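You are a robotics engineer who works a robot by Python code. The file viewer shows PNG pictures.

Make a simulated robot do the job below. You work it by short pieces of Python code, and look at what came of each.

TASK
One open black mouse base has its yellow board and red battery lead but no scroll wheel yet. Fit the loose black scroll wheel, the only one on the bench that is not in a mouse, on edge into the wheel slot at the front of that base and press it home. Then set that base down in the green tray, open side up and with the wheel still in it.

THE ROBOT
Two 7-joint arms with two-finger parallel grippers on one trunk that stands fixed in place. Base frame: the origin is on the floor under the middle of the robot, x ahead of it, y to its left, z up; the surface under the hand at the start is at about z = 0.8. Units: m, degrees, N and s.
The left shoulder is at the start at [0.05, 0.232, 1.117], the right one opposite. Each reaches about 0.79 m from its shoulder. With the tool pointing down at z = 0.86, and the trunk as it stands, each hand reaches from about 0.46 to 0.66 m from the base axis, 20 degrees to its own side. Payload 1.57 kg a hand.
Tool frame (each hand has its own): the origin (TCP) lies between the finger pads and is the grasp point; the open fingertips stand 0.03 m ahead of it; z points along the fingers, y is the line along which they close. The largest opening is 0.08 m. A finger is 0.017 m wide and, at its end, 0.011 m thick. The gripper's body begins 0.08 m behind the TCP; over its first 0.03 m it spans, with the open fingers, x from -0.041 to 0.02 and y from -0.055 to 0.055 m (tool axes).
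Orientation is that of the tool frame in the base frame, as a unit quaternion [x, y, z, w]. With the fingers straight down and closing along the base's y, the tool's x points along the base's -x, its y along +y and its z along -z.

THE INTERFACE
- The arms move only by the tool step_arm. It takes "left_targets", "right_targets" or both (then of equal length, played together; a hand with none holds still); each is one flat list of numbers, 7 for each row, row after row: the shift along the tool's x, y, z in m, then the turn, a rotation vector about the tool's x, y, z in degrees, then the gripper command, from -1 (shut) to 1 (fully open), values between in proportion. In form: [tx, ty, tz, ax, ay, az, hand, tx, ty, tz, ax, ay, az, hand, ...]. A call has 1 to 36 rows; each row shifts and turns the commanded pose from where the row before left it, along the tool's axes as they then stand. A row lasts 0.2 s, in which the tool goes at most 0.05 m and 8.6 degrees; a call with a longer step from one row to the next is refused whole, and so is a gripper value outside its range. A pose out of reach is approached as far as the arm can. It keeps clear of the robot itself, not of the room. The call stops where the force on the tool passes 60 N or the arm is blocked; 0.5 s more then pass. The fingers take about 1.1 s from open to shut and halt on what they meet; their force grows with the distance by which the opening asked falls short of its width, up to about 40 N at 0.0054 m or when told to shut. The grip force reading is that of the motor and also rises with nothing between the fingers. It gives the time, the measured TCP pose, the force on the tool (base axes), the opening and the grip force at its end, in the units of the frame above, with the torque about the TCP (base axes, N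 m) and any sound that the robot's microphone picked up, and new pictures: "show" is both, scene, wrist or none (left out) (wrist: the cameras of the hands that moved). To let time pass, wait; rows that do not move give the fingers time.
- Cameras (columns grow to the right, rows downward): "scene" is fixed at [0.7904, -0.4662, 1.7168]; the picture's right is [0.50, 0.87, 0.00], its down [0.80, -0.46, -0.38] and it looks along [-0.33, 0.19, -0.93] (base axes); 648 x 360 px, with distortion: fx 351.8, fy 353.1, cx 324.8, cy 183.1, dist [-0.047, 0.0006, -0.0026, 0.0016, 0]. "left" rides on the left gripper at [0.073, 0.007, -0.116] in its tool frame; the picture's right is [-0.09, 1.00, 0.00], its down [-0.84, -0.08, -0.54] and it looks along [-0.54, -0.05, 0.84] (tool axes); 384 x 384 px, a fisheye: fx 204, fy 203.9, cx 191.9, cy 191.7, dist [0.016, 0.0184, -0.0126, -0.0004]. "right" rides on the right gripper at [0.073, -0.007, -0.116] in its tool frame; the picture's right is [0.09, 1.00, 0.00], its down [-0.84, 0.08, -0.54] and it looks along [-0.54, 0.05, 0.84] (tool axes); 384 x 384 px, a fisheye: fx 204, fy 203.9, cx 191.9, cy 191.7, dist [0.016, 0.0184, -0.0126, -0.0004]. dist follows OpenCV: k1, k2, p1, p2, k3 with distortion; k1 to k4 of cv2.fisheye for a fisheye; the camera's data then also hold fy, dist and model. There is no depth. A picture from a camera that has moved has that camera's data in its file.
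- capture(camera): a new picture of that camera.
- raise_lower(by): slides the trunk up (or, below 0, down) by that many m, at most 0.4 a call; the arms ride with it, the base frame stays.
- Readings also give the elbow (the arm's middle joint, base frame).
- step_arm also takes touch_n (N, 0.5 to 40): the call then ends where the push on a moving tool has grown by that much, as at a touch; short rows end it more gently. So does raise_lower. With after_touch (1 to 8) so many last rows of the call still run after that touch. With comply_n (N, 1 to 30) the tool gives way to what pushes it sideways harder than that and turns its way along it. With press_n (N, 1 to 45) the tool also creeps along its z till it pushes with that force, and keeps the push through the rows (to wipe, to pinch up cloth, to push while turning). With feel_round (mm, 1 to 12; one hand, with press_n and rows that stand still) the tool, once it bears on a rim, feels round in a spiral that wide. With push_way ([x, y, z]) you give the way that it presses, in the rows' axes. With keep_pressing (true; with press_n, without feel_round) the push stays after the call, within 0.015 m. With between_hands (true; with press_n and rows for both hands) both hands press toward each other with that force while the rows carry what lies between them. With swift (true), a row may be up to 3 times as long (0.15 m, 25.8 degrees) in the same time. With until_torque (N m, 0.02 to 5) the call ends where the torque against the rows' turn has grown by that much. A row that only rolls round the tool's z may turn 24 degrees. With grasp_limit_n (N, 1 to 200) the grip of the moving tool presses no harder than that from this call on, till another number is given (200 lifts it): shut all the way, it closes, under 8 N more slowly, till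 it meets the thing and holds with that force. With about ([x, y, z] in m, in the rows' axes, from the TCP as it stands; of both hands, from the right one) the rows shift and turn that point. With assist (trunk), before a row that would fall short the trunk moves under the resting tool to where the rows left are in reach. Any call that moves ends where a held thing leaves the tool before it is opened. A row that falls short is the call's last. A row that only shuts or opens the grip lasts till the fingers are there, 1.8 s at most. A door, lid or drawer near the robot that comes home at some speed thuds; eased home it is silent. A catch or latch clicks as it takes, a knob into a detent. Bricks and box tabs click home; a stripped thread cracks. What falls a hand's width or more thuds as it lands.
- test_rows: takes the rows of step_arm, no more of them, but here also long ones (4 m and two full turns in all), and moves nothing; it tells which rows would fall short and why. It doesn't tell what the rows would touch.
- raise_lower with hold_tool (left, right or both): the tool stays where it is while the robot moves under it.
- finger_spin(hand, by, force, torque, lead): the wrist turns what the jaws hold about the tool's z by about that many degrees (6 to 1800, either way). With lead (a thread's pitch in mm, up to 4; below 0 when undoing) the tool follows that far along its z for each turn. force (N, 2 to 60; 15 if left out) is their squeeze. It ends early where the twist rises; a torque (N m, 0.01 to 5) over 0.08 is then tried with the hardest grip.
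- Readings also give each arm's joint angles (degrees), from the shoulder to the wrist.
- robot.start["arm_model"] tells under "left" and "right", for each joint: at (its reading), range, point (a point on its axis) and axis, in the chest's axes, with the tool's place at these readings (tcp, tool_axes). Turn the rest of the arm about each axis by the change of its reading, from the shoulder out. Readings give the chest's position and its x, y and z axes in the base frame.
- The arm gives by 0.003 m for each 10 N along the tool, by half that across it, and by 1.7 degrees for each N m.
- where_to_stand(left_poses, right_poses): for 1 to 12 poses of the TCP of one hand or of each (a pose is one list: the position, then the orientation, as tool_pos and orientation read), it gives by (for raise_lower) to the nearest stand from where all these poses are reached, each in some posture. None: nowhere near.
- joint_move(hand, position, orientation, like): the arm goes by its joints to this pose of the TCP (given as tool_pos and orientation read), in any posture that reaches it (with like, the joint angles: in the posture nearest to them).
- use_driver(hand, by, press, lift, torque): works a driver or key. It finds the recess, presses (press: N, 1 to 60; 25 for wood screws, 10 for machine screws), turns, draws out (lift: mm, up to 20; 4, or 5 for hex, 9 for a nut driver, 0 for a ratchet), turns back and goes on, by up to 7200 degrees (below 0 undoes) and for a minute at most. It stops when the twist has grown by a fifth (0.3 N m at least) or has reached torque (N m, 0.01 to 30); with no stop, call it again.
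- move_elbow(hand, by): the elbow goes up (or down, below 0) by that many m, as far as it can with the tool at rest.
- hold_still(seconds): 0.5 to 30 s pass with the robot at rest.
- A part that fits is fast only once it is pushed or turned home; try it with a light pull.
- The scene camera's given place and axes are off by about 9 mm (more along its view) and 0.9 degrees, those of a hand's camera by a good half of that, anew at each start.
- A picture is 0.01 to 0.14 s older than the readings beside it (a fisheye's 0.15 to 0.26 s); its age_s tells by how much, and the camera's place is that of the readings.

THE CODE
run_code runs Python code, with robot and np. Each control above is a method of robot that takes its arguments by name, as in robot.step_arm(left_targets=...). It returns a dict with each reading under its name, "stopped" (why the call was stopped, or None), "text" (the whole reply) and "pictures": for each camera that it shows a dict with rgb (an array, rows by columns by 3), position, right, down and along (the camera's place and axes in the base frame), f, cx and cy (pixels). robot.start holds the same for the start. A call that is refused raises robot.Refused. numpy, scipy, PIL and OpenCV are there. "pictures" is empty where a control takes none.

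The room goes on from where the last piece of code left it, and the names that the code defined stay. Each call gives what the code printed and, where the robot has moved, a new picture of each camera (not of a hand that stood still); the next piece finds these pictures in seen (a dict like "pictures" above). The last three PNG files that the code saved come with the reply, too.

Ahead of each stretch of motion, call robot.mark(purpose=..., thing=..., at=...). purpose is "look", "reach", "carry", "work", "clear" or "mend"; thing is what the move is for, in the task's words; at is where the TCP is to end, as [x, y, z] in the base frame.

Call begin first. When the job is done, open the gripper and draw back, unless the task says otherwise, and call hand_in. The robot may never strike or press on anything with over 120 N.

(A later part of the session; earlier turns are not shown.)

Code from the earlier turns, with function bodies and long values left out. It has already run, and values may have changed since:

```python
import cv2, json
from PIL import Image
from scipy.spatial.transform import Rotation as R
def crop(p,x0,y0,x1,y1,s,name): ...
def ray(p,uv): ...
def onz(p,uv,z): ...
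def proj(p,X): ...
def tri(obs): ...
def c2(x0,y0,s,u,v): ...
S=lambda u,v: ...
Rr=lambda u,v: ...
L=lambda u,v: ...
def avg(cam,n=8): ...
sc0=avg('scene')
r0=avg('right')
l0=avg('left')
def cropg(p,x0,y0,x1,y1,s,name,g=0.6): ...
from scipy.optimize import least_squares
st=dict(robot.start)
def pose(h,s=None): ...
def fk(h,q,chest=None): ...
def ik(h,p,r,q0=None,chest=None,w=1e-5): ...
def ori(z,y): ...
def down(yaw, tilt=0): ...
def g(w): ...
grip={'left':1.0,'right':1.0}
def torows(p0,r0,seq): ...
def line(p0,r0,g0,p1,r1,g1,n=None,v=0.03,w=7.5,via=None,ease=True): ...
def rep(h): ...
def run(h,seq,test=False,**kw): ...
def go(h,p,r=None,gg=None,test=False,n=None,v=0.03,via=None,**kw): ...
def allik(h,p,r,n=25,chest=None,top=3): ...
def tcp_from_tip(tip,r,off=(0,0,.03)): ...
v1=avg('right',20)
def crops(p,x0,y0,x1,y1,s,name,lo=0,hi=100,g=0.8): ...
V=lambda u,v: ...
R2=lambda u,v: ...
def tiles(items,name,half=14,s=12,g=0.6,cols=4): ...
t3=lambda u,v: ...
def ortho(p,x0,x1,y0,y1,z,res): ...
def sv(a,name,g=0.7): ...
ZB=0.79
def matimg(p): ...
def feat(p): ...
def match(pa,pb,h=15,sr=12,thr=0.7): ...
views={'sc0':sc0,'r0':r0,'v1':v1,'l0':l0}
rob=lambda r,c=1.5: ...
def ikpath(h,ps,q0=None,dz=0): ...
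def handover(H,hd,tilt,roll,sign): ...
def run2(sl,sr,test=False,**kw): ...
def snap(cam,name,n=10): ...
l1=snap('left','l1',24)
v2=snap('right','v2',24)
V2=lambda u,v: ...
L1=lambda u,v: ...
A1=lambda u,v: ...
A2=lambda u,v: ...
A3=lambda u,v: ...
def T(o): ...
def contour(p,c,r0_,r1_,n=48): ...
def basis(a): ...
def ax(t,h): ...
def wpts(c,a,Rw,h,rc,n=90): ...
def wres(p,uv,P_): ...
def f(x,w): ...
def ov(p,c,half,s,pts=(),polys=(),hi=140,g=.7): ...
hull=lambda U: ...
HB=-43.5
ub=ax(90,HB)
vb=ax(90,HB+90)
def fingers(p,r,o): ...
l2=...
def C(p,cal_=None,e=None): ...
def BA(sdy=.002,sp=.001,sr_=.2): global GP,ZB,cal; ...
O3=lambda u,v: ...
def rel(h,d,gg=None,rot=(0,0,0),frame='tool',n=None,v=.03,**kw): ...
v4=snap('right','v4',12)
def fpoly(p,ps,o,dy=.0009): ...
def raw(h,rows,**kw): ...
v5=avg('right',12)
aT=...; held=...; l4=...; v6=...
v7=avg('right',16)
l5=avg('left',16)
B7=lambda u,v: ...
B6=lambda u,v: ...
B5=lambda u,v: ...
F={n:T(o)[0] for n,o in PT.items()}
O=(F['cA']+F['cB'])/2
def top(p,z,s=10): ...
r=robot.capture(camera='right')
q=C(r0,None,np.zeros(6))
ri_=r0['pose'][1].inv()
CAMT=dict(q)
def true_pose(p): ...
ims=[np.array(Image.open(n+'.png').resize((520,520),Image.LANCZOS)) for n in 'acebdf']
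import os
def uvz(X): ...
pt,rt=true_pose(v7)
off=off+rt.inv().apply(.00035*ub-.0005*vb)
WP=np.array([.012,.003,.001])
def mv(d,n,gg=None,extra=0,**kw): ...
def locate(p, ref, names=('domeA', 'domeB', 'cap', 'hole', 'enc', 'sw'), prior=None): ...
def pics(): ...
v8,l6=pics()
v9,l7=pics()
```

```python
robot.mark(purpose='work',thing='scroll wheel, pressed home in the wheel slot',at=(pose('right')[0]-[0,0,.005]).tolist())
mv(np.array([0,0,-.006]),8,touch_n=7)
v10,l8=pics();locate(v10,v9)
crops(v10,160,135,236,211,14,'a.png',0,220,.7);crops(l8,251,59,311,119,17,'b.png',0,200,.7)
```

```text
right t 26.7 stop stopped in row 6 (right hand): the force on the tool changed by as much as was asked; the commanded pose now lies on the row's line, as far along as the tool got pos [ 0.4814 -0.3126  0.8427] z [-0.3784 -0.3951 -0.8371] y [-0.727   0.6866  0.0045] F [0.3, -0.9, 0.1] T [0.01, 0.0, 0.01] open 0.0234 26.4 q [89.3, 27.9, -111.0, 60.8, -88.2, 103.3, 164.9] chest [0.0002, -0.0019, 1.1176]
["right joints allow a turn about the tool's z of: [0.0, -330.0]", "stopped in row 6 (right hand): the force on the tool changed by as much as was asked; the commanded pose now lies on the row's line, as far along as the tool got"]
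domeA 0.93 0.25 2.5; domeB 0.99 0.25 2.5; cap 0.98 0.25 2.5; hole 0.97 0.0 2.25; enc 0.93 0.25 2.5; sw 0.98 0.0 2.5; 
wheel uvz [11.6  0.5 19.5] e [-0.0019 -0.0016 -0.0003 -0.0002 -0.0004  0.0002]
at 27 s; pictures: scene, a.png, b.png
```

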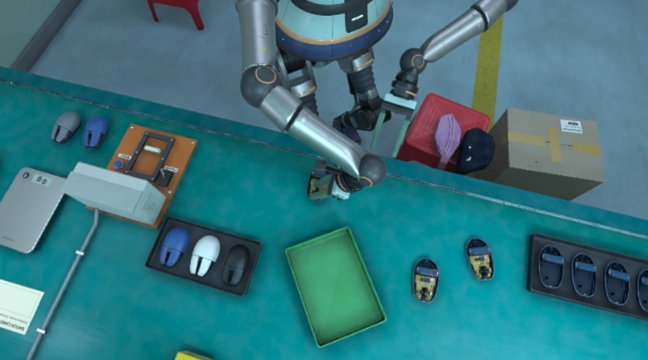

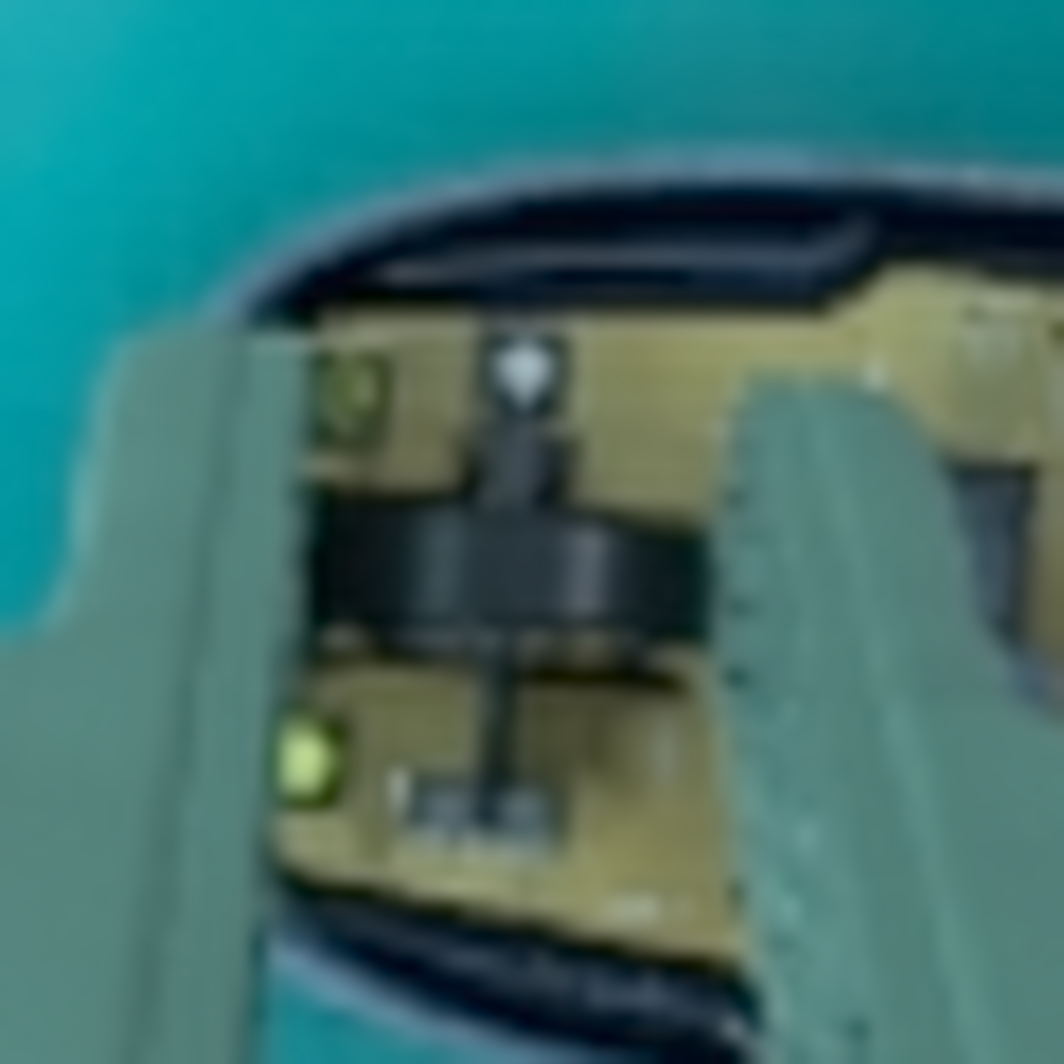

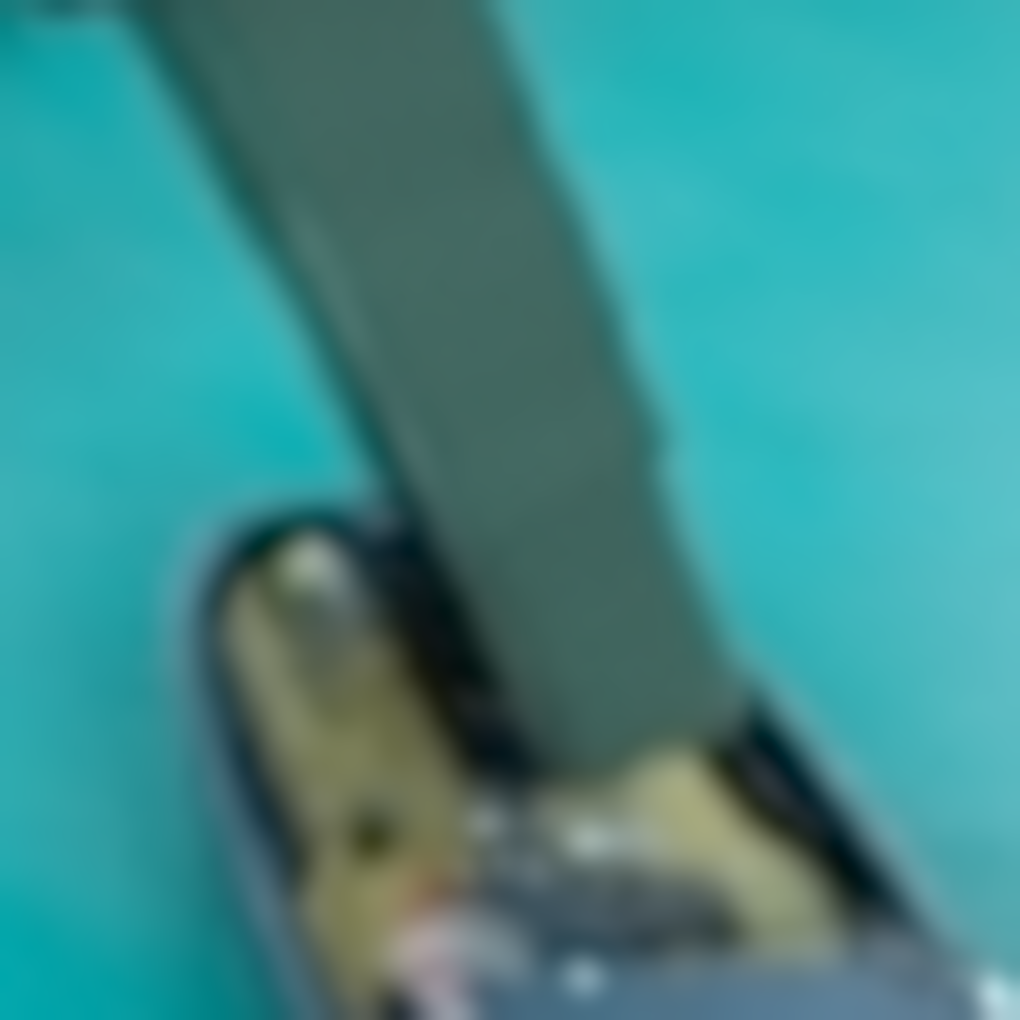

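```python
LOC={n:uvz(F[n])/1e3 for n in F}
def bw(x,l): l=np.atleast_2d(l);return (np.array([x[0],x[1],ZB])+l[:,:1]*ax(90,x[2])+l[:,1:2]*ax(90,x[2]+90)+l[:,2:]*[0,0,1]).squeeze()
D2=lambda u,v:c2(255,135,15,u,v);D1=lambda u,v:c2(8,95,16,u,v);DS=lambda u,v:c2(405,230,12,u,v);DV=lambda u,v:c2(325,228,20,u,v)
ims=[]
for p,o,sc_o in ((v2,{'domeA':D2(1003,705),'sw':D2(935,700)},[DS(175,790),DS(280,815),DS(262,365)]),(l1,{'domeA':D1(570,160),'sw':D1(562,222)},[DS(175,790),DS(280,815),DS(262,365)]),(v1,{'domeA':DV(285,788),'sw':DV(312,722)},[DS(895,548),DS(1008,538),DS(840,122)])):
    X=onz(C(sc0),sc_o,ZB+.011);d=(X[0]+X[1])/2-X[2];yaw=np.degrees(np.arctan2(d[1],d[0]))
    s=least_squares(lambda x:np.concatenate([proj(C(p),bw([*x,yaw],LOC[n]))-uv for n,uv in o.items()]),X[0][:2]);x=[*s.x,yaw];print(x,s.fun)
    q=C(p);row=[]
    for zz in (.0135,.0165):
        c=bw(x,[.0118,0,zz]);a=ax(90,yaw+90)
        row.append(ov(q,proj(q,bw(x,[.012,0,.014])),16,16,[proj(q,bw(x,LOC[n])) for n in ('domeA','domeB','sw','enc')],[hull(proj(q,wpts(c,a,*WP))),proj(q,[c-.011*a,c+.014*a])],hi=170))
    ims.append(np.vstack(row))
Image.fromarray(np.hstack(ims)).save('a.png')
def side(p,v,s=16):
    us=np.arange(-2,26,1/s)/1e3;zs=np.arange(24,2,-1/s)/1e3;U,Z=np.meshgrid(us,zs)
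    X=O+U[...,None]*ub+v*vb;X[...,2]=Z+ZB
    uv=proj(C(p),X.reshape(-1,3)).astype(np.float32).reshape(*U.shape,2)
    a=cv2.remap(np.asarray(p['rgb'],np.float32),uv[...,0],uv[...,1],cv2.INTER_CUBIC)
    a=(255*(a/170).clip(0,1)**.7).astype(np.uint8).copy()
    for z in (5,10,15,20): cv2.line(a,(0,(24-z)*s),(25,(24-z)*s),(255,0,0),1);cv2.putText(a,str(z),(0,(24-z)*s-2),0,.4,(255,0,0))
    cv2.line(a,(14*s,0),(14*s,25),(255,0,0),1)
    return a
Image.fromarray(np.vstack([np.hstack([side(v2,.0125),side(l1,.016),side(v6,.016)]),np.hstack([side(p,-.007) for p in (v2,l1,v6)])])).save('b.png')
```

```text
[np.float64(0.8240470207725629), np.float64(-0.21024414844762784), np.float64(-40.136162399022496)] [-0.0342  0.1137  0.0333 -0.1122]
[np.float64(0.8238076819318452), np.float64(-0.21142752954670818), np.float64(-40.136162399022496)] [-0.374  -0.2472  0.3598  0.2303]
[np.float64(0.8549216434869897), np.float64(-0.0574271503531973), np.float64(-23.49540488326249)] [ 0.0541 -0.0114 -0.0538  0.0107]
at 27 s; pictures: a.png, b.png
```

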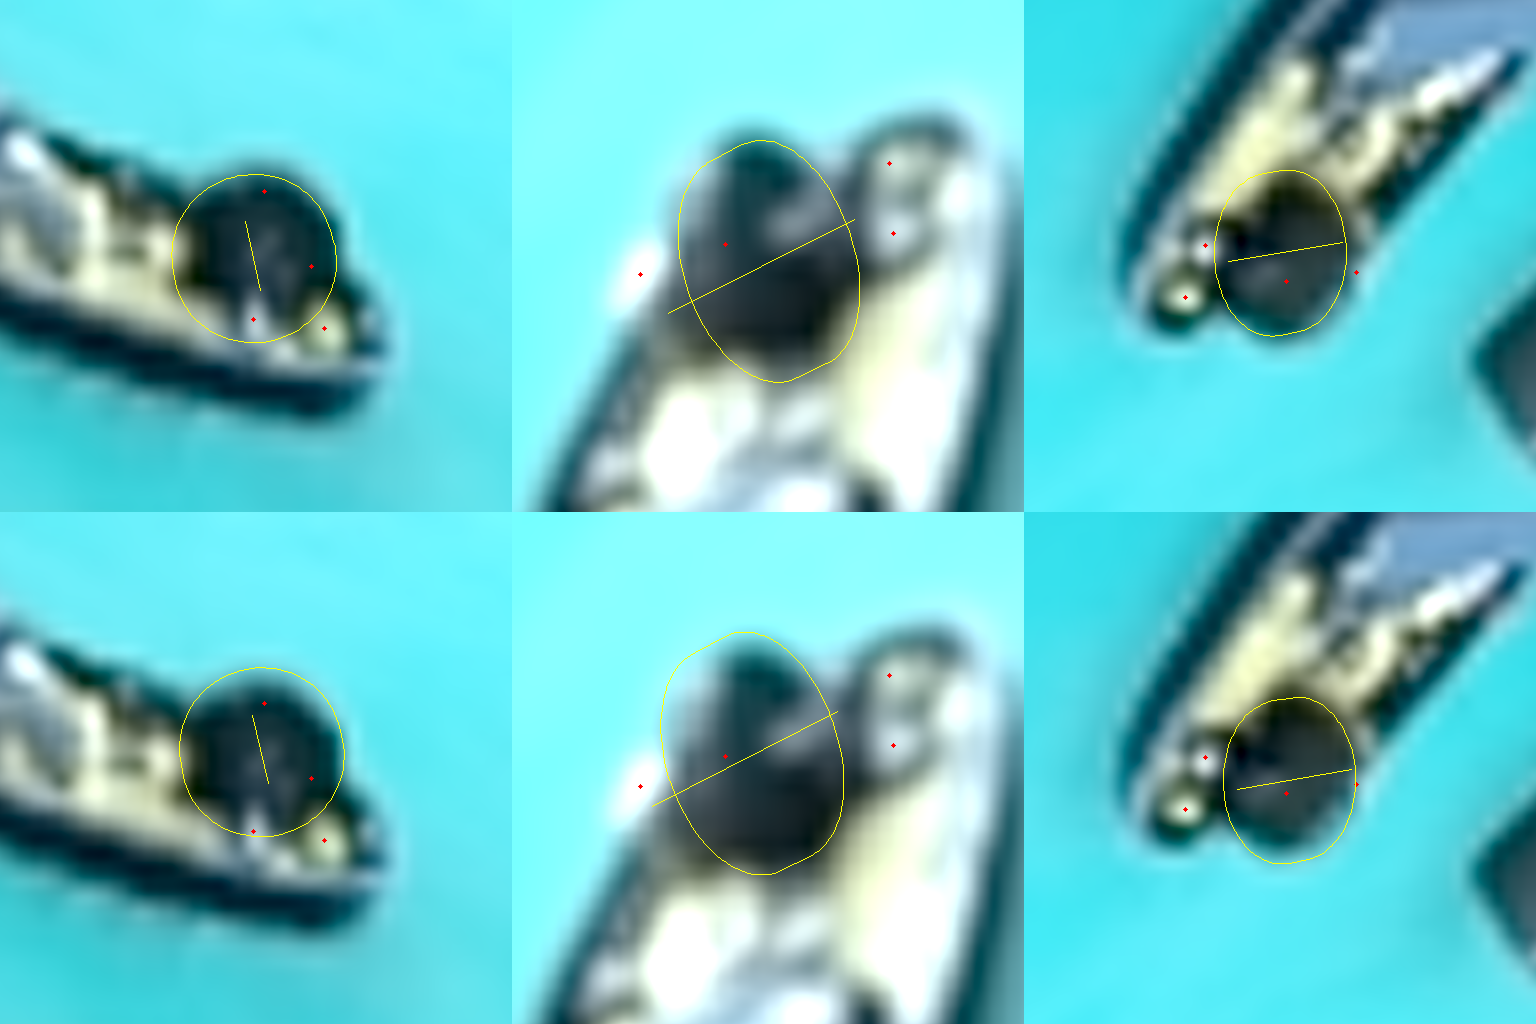

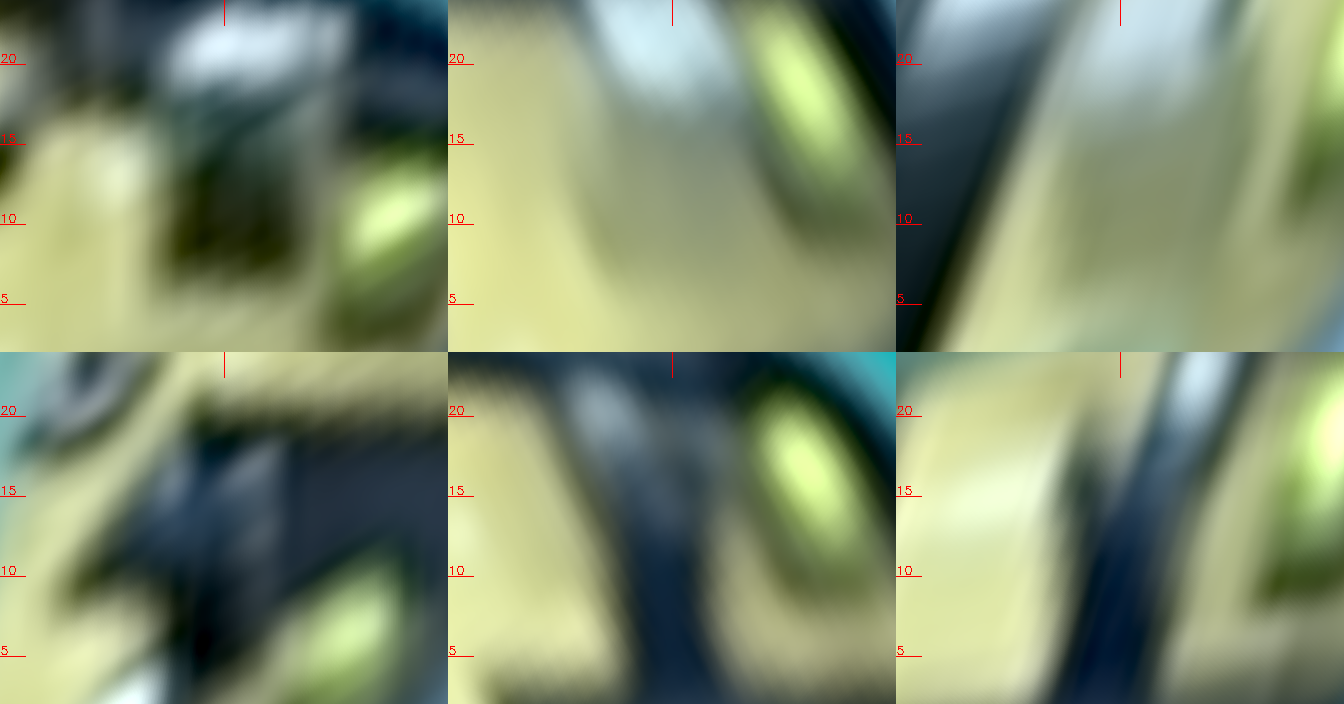

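```python
def wrench(n=3):
    Fs=[st['right_contact_force']];Ts=[st['right_wrist_torque']]
    for i in range(n):
        r=robot.hold_still(seconds=.5);st.update(r);Fs.append(r['right_contact_force']);Ts.append(r['right_wrist_torque'])
    Fm=np.mean(Fs,0);Tm=np.mean(Ts,0);print(Fs,Ts)
    Tc=Tm-np.cross(pose('right')[1].apply(off),Fm)
    print('F uvz',Fm@ub,Fm@vb,Fm[2],'T about wheel centre',Tc@ub,Tc@vb,Tc[2],'-> bears at u,v mm',-1e3*(Tc@vb)/Fm[2],1e3*(Tc@ub)/Fm[2])
mv(np.array([0,0,-.003]),4,extra=2);wrench(3)
v11,l9=pics();locate(v11,v10,prior=v10['e'].copy())
crops(v11,160,135,236,211,14,'a.png',0,220,.7)
```

```text
right t 28.0 stop None pos [ 0.4814 -0.3126  0.8426] z [-0.3796 -0.3971 -0.8356] y [-0.726   0.6877  0.003 ] F [-1.8, -0.6, 9.6] T [-0.02, 0.06, 0.01] open 0.0234 26.9 q [89.1, 27.7, -111.0, 60.4, -88.3, 103.3, 164.9] chest [-0.0002, 0.0001, 1.1176]
["right joints allow a turn about the tool's z of: [0.0, -330.0]"]
[[-1.8, -0.6, 9.6], [-1.4, -2.2, 9.1], [-2.2, -1.1, 9.1], [-1.2, 0.1, 8.6]] [[-0.02, 0.06, 0.01], [0.02, 0.03, 0.0], [-0.01, 0.0, 0.0], [0.01, 0.03, -0.01]]
F uvz -0.5429308652612078 -1.8248907023563667 9.1 T about wheel centre 0.12249788020678191 0.008180250588529675 0.005817136630251095 -> bears at u,v mm -0.898928636102162 13.461305517228782
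domeA 0.99 1.0 -2.0; domeB 1.0 1.0 -2.0; cap 0.99 1.0 -2.0; hole 0.97 1.0 -1.75; enc 0.97 1.0 -1.75; sw 0.98 1.0 -1.75; 
wheel uvz [11.5  0.5 19.3] e [-0.0012  0.0004  0.      0.0001  0.      0.0006]
at 30 s; pictures: scene, a.png
```

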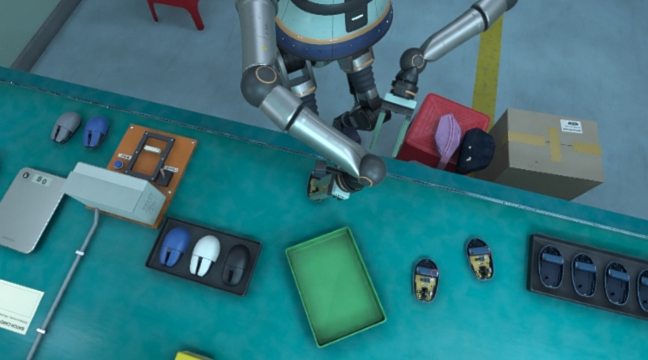

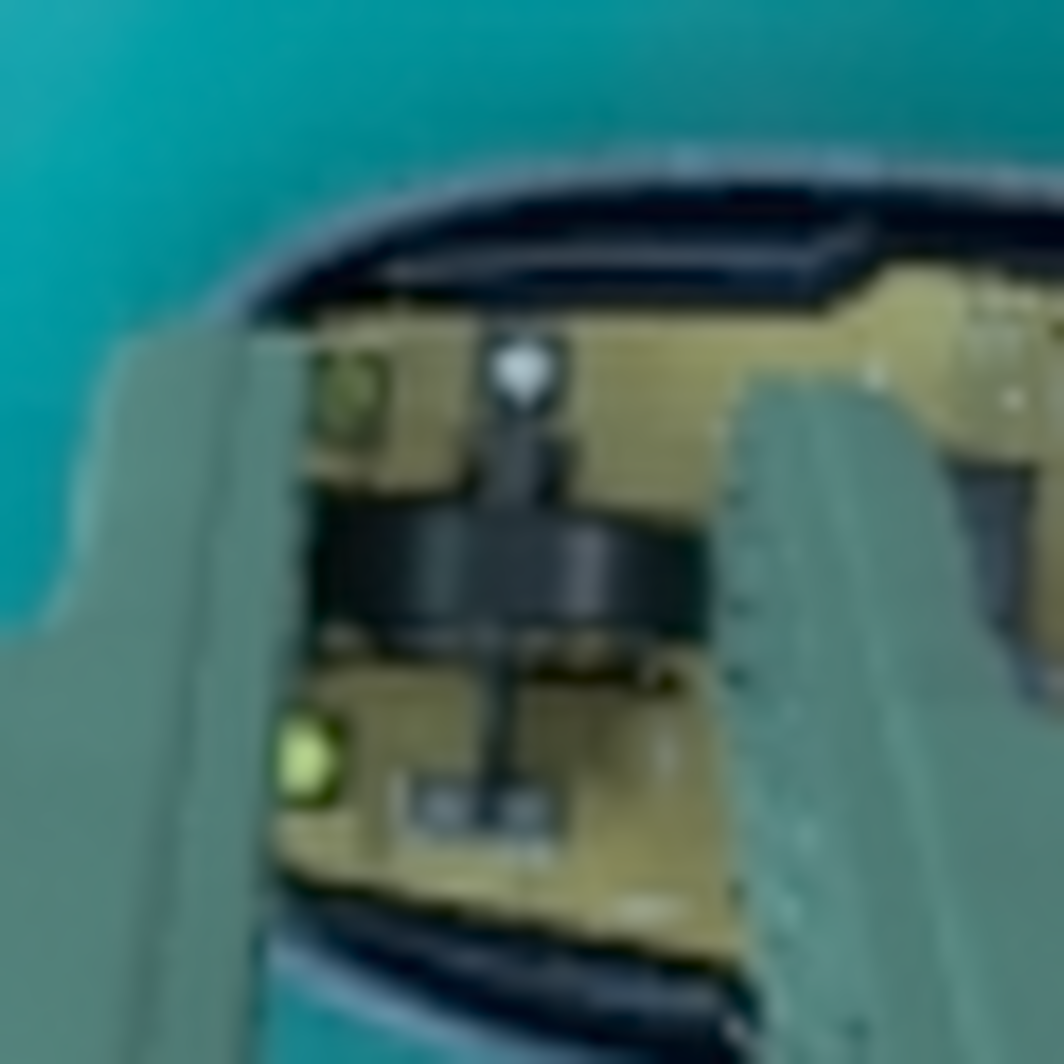

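```python
lN=avg('left',40);lN2=dict(l5);lN2['rgb']=lN['rgb'];scN=avg('scene',40);scN['cam']='scene'
def topb(p,x,z,s=9,hi=220):
    us=np.arange(-8,34,1/s)/1e3;vs=np.arange(-22,22,1/s)/1e3;U,V_=np.meshgrid(us,vs)
    X=bw(x,np.stack([U.ravel(),V_.ravel(),np.full(U.size,z)],1))
    uv=proj(C(p),X).astype(np.float32).reshape(*U.shape,2)
    im=np.asarray(p['rgb'],np.float32)
    if p['cam']=='left': im=im+1.8*(im-cv2.GaussianBlur(im,(0,0),1.))
    a=cv2.remap(im,uv[...,0],uv[...,1],cv2.INTER_CUBIC)
    a=(255*(a/hi).clip(0,1)**.6).astype(np.uint8).copy()
    for v in (-14.5,-11,-3,3,11,14.5): cv2.circle(a,(int(19.8*s),int((22+v)*s)),1,(255,0,0),-1)
    return a
x1=[.824,-.2108,-40.1];x2=[.8549,-.0574,-23.5];x0=[O[0],O[1],HB]
Image.fromarray(np.vstack([np.hstack([topb(p,x,.0145) for p in ps]) for x,ps in ((x1,(l1,lN2,scN,l0)),(x2,(v1,lN2,scN,l0)),(x0,(v11,l2,sc0,v1)))])).save('a.png')
ims=[ov(C(p),proj(C(p),F[n]+[0,0,dz]),9,14,hi=240) for n,dz in (('enc',-.003),) for p in (v1,v2,l1,v6,v7,v11)]
FK=O+.0117*ub-.0073*vb;FK[2]=ZB+.014
ims2=[ov(C(p),proj(C(p),FK),9,14,hi=130) for p in (v1,v2,l1,v6,v7,v11)]
Image.fromarray(np.vstack([np.hstack(ims),np.hstack(ims2)])).save('b.png')
```

```text
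at 30 s; pictures: a.png, b.png
```

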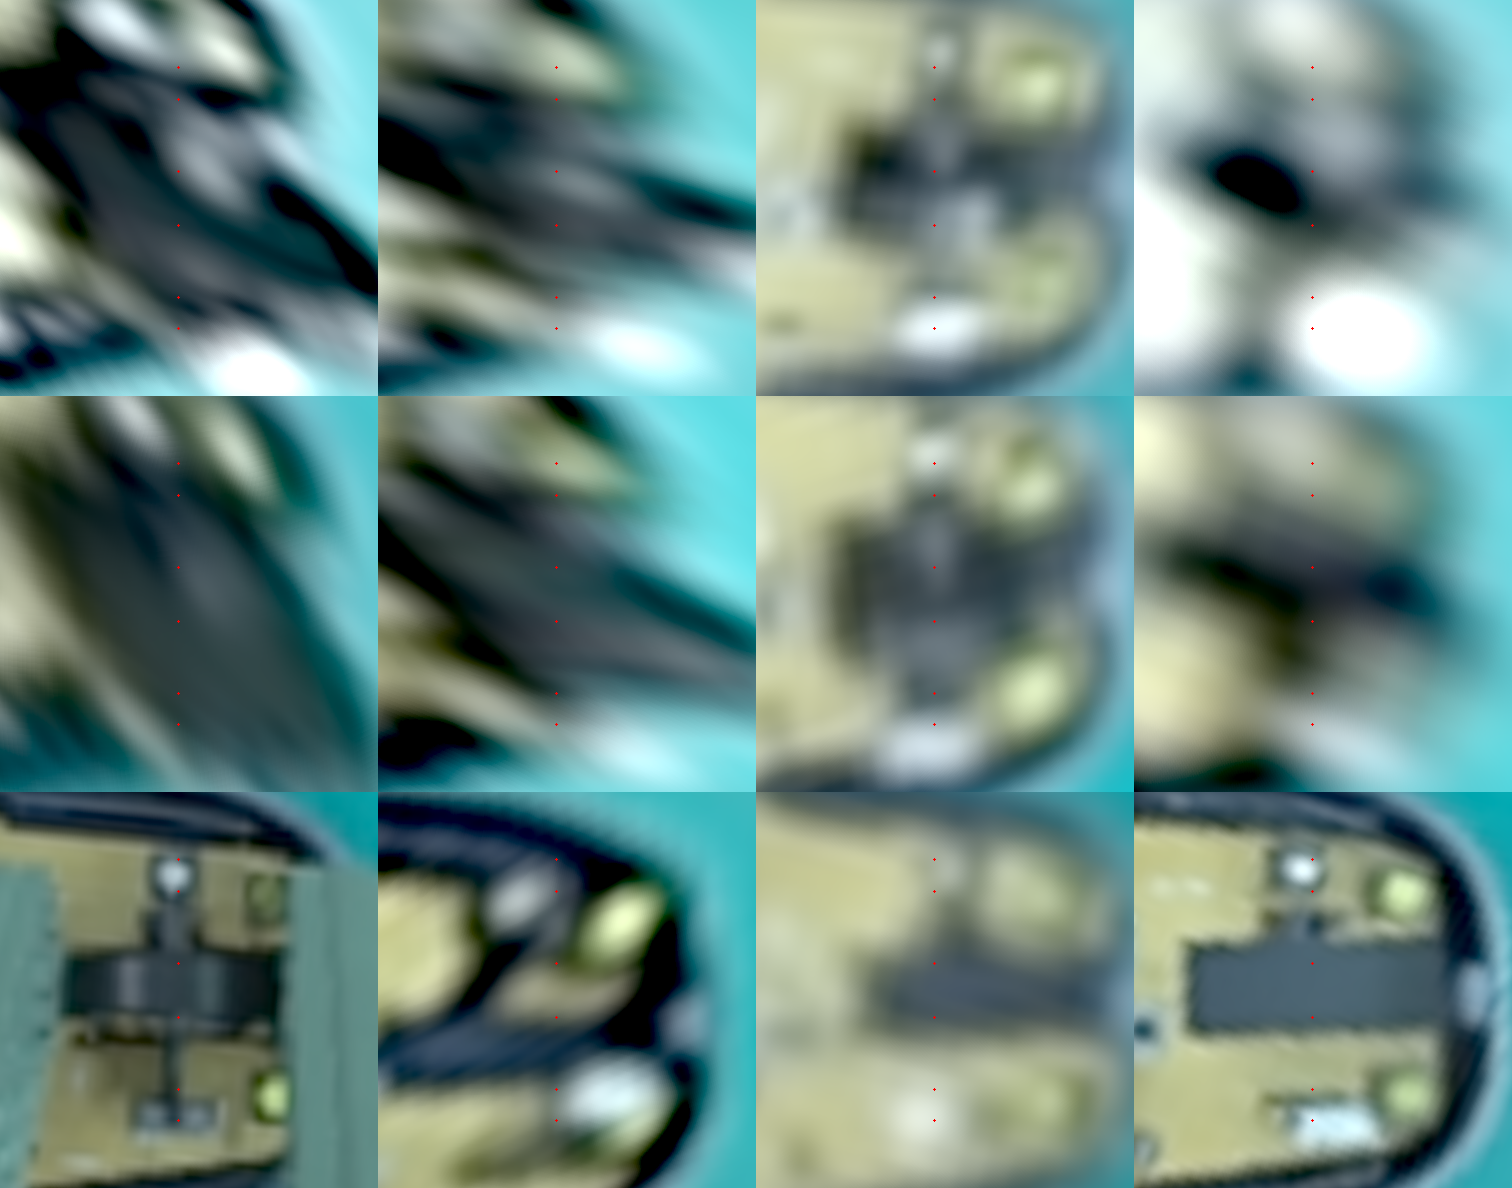

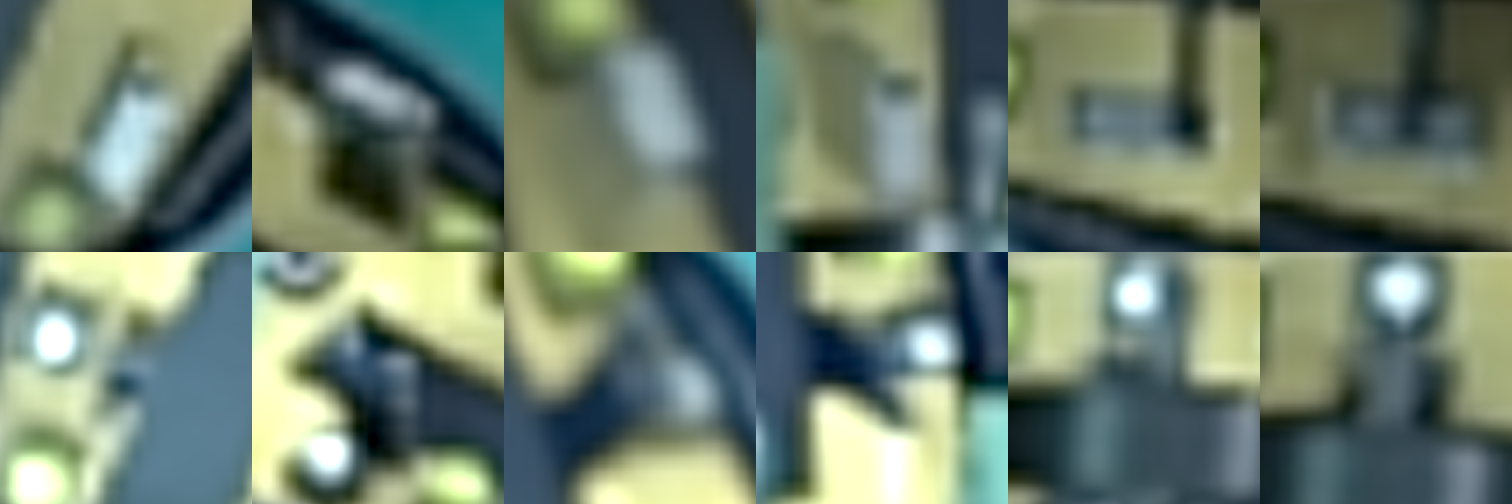

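```python
def wm(steps,gg=None,**kw):
    # steps: (du,dv,dz in mm, (ru,rv,rz in deg about the wheel centre), rows)
    p,r=pose('right');w=p+r.apply(off);seq=[];gg=grip['right'] if gg is None else gg
    for du,dv,dz,rot,n in steps:
        for i in range(n):
            w=w+(du*ub+dv*vb+np.array([0,0,dz]))/1e3/n
            r=R.from_rotvec((rot[0]*ub+rot[1]*vb+np.array([0,0,rot[2]]))/n,degrees=True)*r
            seq.append((w-r.apply(off),r,gg))
    return raw('right',np.array(torows(*pose('right'),seq)).reshape(-1,7),**kw)
Z3=(0,0,0)
def show(ref):
    a,b=pics();locate(a,ref)
    crops(a,160,135,236,211,14,'a.png',0,220,.7);crops(b,251,59,311,119,17,'b.png',0,200,.7);return a
wm([(0,0,3.6,Z3,2),(.6,-.4,0,(0,0,-1.5),2),(0,0,-4.6,Z3,6),(0,0,0,Z3,2)])
wrench(0);v12=show(v11)
```

```text
right t 32.0 stop None pos [ 0.4827 -0.3128  0.8431] z [-0.3895 -0.3872 -0.8357] y [-0.7061  0.7081  0.0011] F [-1.3, -1.9, 9.2] T [0.01, 0.02, -0.01] open 0.0234 26.3 q [88.9, 27.4, -110.7, 59.1, -87.7, 103.6, 165.5] chest [-0.0002, 0.0001, 1.1175]
["right joints allow a turn about the tool's z of: [0.0, -330.0]"]
[[-1.3, -1.9, 9.2]] [[0.01, 0.02, -0.01]]
F uvz 0.36488701150215896 -2.273072253325226 9.2 T about wheel centre 0.14872221533989483 0.027871311270688603 -0.014555793520234983 -> bears at u,v mm -3.029490355509631 16.165458189119004
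domeA 0.87 0.75 0.0; domeB 0.93 1.0 0.0; cap 0.84 2.25 -0.25; hole 0.94 0.75 0.0; enc 0.92 1.25 0.0; sw 0.99 0.75 -0.25; 
wheel uvz [11.9  0.5 19.3] e [-0.0006  0.0007  0.     -0.     -0.0005  0.0013]
at 32 s; pictures: scene, a.png, b.png
```

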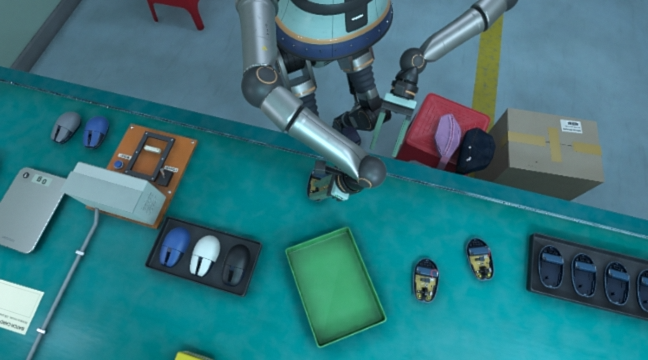

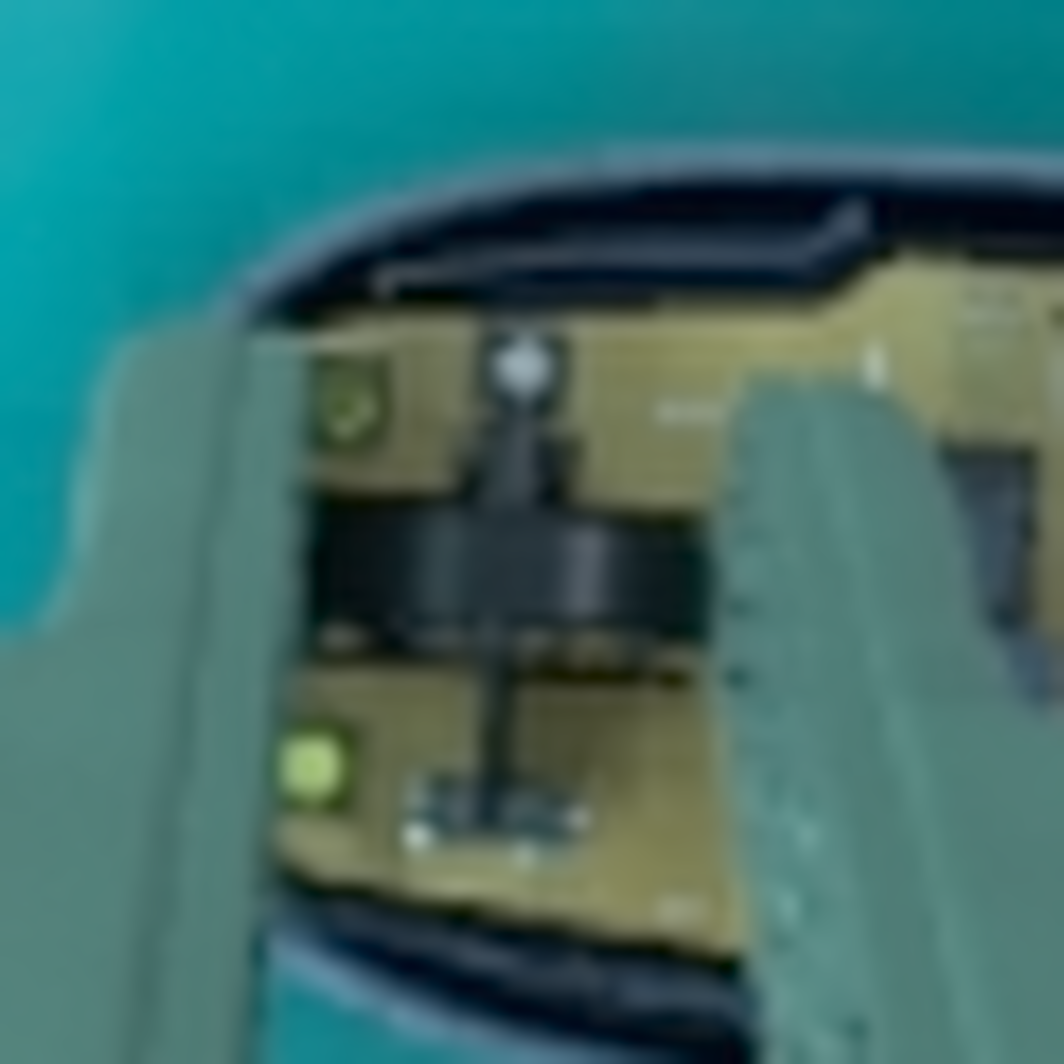

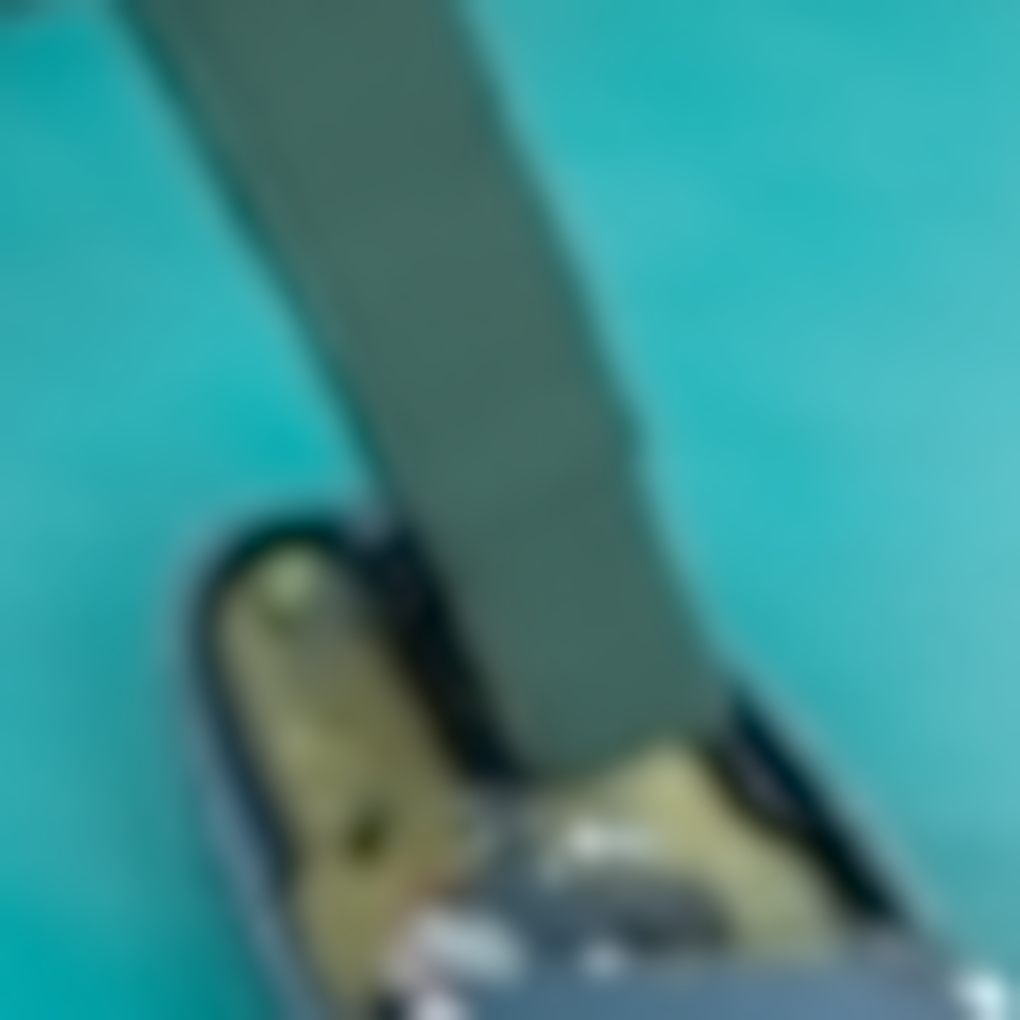

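```python
wm([(0,0,4.8,Z3,2),(0,-2.5,0,(3,0,0),3)])
wm([(0,0,-7,Z3,9)],touch_n=4)
v13=show(v12)
```

```text
right t 33.5 stop None pos [ 0.478  -0.3158  0.845 ] z [-0.3573 -0.3531 -0.8647] y [-0.7071  0.7071  0.0035] F [0.3, 0.3, 0.1] T [0.0, 0.02, 0.0] open 0.0234 26.6 q [89.9, 31.2, -109.8, 64.5, -87.7, 101.5, 167.1] chest [0.0003, 0.0, 1.1173]
["right joints allow a turn about the tool's z of: [0.0, -330.0]"]
right t 35.5 stop stopped in row 7 (right hand): the force on the tool changed by as much as was asked; the commanded pose now lies on the row's line, as far along as the tool got pos [ 0.4785 -0.3158  0.8404] z [-0.3581 -0.3514 -0.865 ] y [-0.7068  0.7074  0.0053] F [-0.4, 0.4, 0.2] T [0.03, -0.01, -0.02] open 0.0234 26.4 q [89.6, 31.1, -109.8, 64.3, -87.8, 101.2, 167.1] chest [0.0002, -0.0001, 1.1172]
["right joints allow a turn about the tool's z of: [0.0, -330.0]", "stopped in row 7 (right hand): the force on the tool changed by as much as was asked; the commanded pose now lies on the row's line, as far along as the tool got"]
domeA 0.81 0.25 1.25; domeB 0.95 1.0 -0.25; cap 0.87 0.75 -3.25; hole 0.92 1.0 -0.5; enc 0.71 0.25 -3.0; sw 0.78 0.75 -1.25; 
wheel uvz [11.7 -2.7 17.7] e [-0.0002  0.0008  0.0001  0.0002  0.0003 -0.001 ]
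at 35 s; pictures: scene, right, a.png, b.png
```

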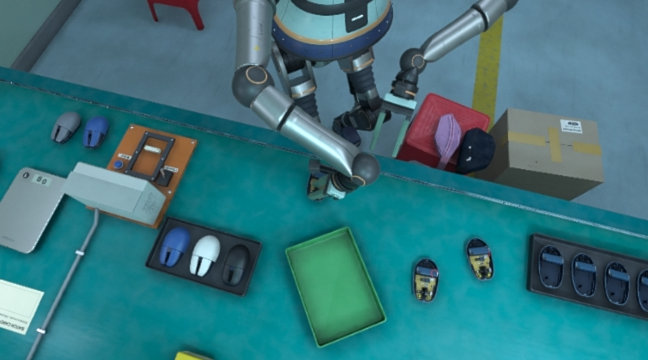

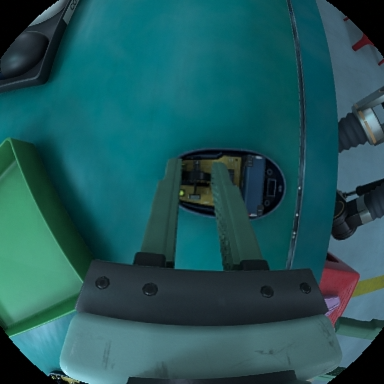

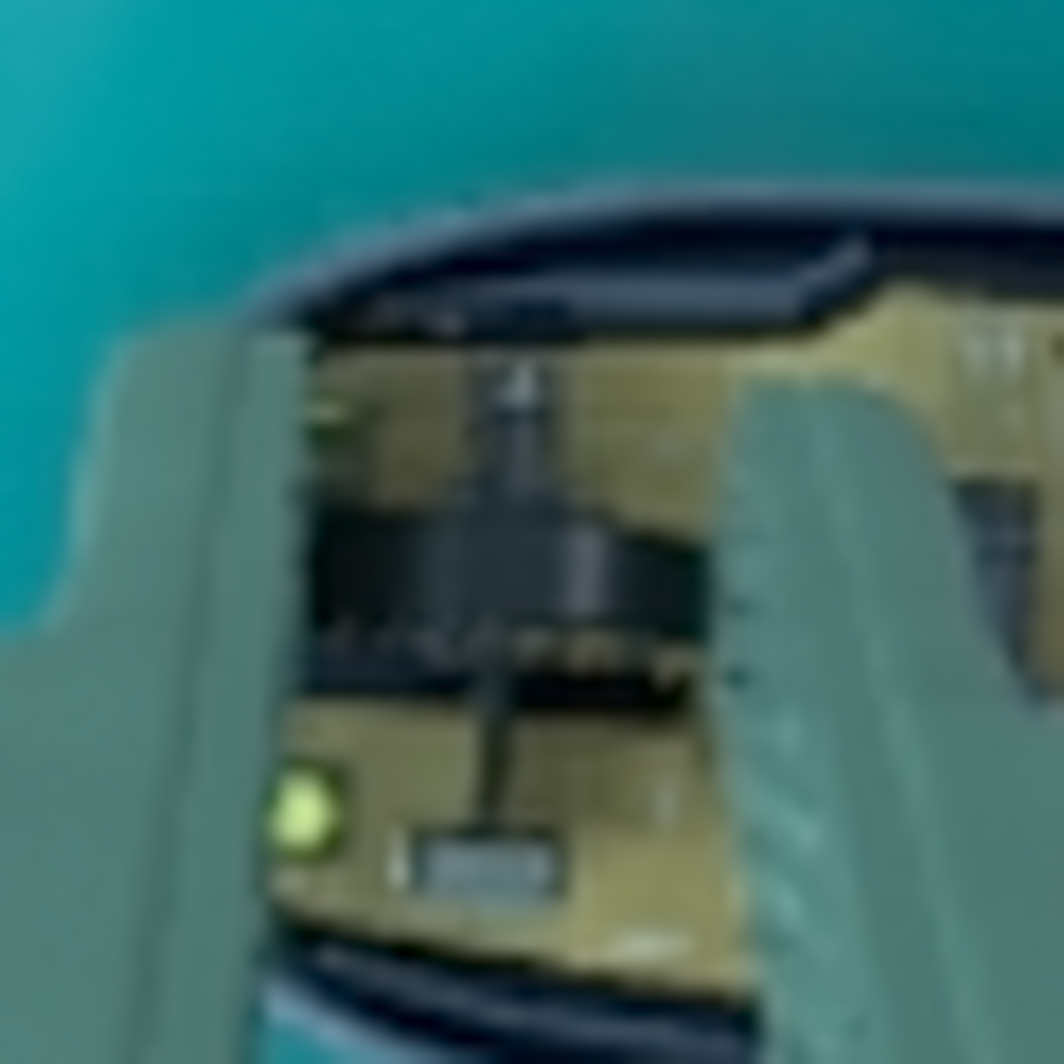

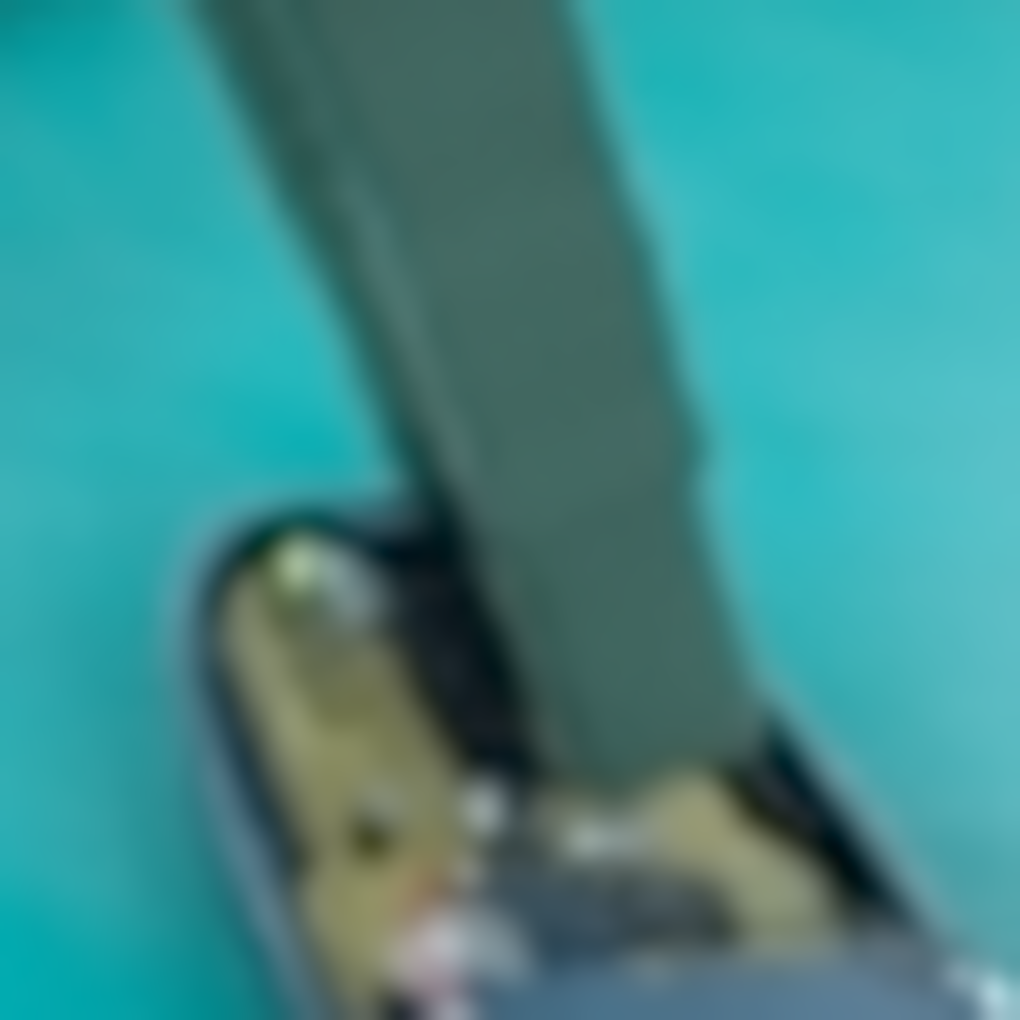

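```python
wm([(0,0,-3,Z3,4),(0,0,0,Z3,2)]);wrench(1)
v14=show(v13)
def fkw(q,ch):
    p,r,_=fk('right',q,ch);return uvz(p+r.apply(off))
for q,ch in (([89.3, 27.9, -111.0, 60.8, -88.1, 103.3, 165.0],[0.0002, -0.0019, 1.1176]),([89.1, 27.7, -111.0, 60.4, -88.3, 103.3, 164.9],[-0.0002, 0.0001, 1.1176]),([88.9, 27.4, -110.7, 59.1, -87.7, 103.6, 165.5],[-0.0002, 0.0001, 1.1175]),([89.6, 31.1, -109.8, 64.3, -87.8, 101.2, 167.1],[0.0002, -0.0001, 1.1172]),(st['right_joint angles'],st['chest position'])): print(fkw(q,ch))
```

```text
right t 36.7 stop None pos [ 0.479  -0.3159  0.8408] z [-0.3549 -0.3542 -0.8652] y [-0.7076  0.7066  0.001 ] F [-1.0, -0.7, 3.5] T [-0.12, -0.04, -0.04] open 0.0234 26.6 q [89.4, 30.9, -109.9, 63.8, -88.0, 101.1, 167.0] chest [-0.0001, 0.0001, 1.1173]
["right joints allow a turn about the tool's z of: [0.0, -330.0]"]
[[-1.0, -0.7, 3.5], [0.1, 0.1, 4.3]] [[-0.12, -0.04, -0.04], [-0.1, -0.02, 0.02]]
F uvz -0.11991209424740305 -0.5273718703658754 3.9 T about wheel centre -0.009297129443634686 -0.10135530401076773 -0.008991480643522034 -> bears at u,v mm 25.988539489940443 -2.3838793445217146
domeA 0.91 1.5 0.0; domeB 0.99 1.25 1.0; cap 0.98 1.5 1.0; hole 0.93 1.5 1.0; enc 0.99 1.5 1.0; sw 0.95 1.5 1.5; 
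wheel uvz [11.5 -2.5 15.9] e [-0.0017  0.0002  0.0003 -0.     -0.     -0.0002]
[13.  -1.3 19.3]
[12.1 -0.1 18.2]
[12.2  0.8 18.5]
[11.4 -2.4 17. ]
[12.5 -2.8 15.6]
at 37 s; pictures: scene, a.png, b.png
```

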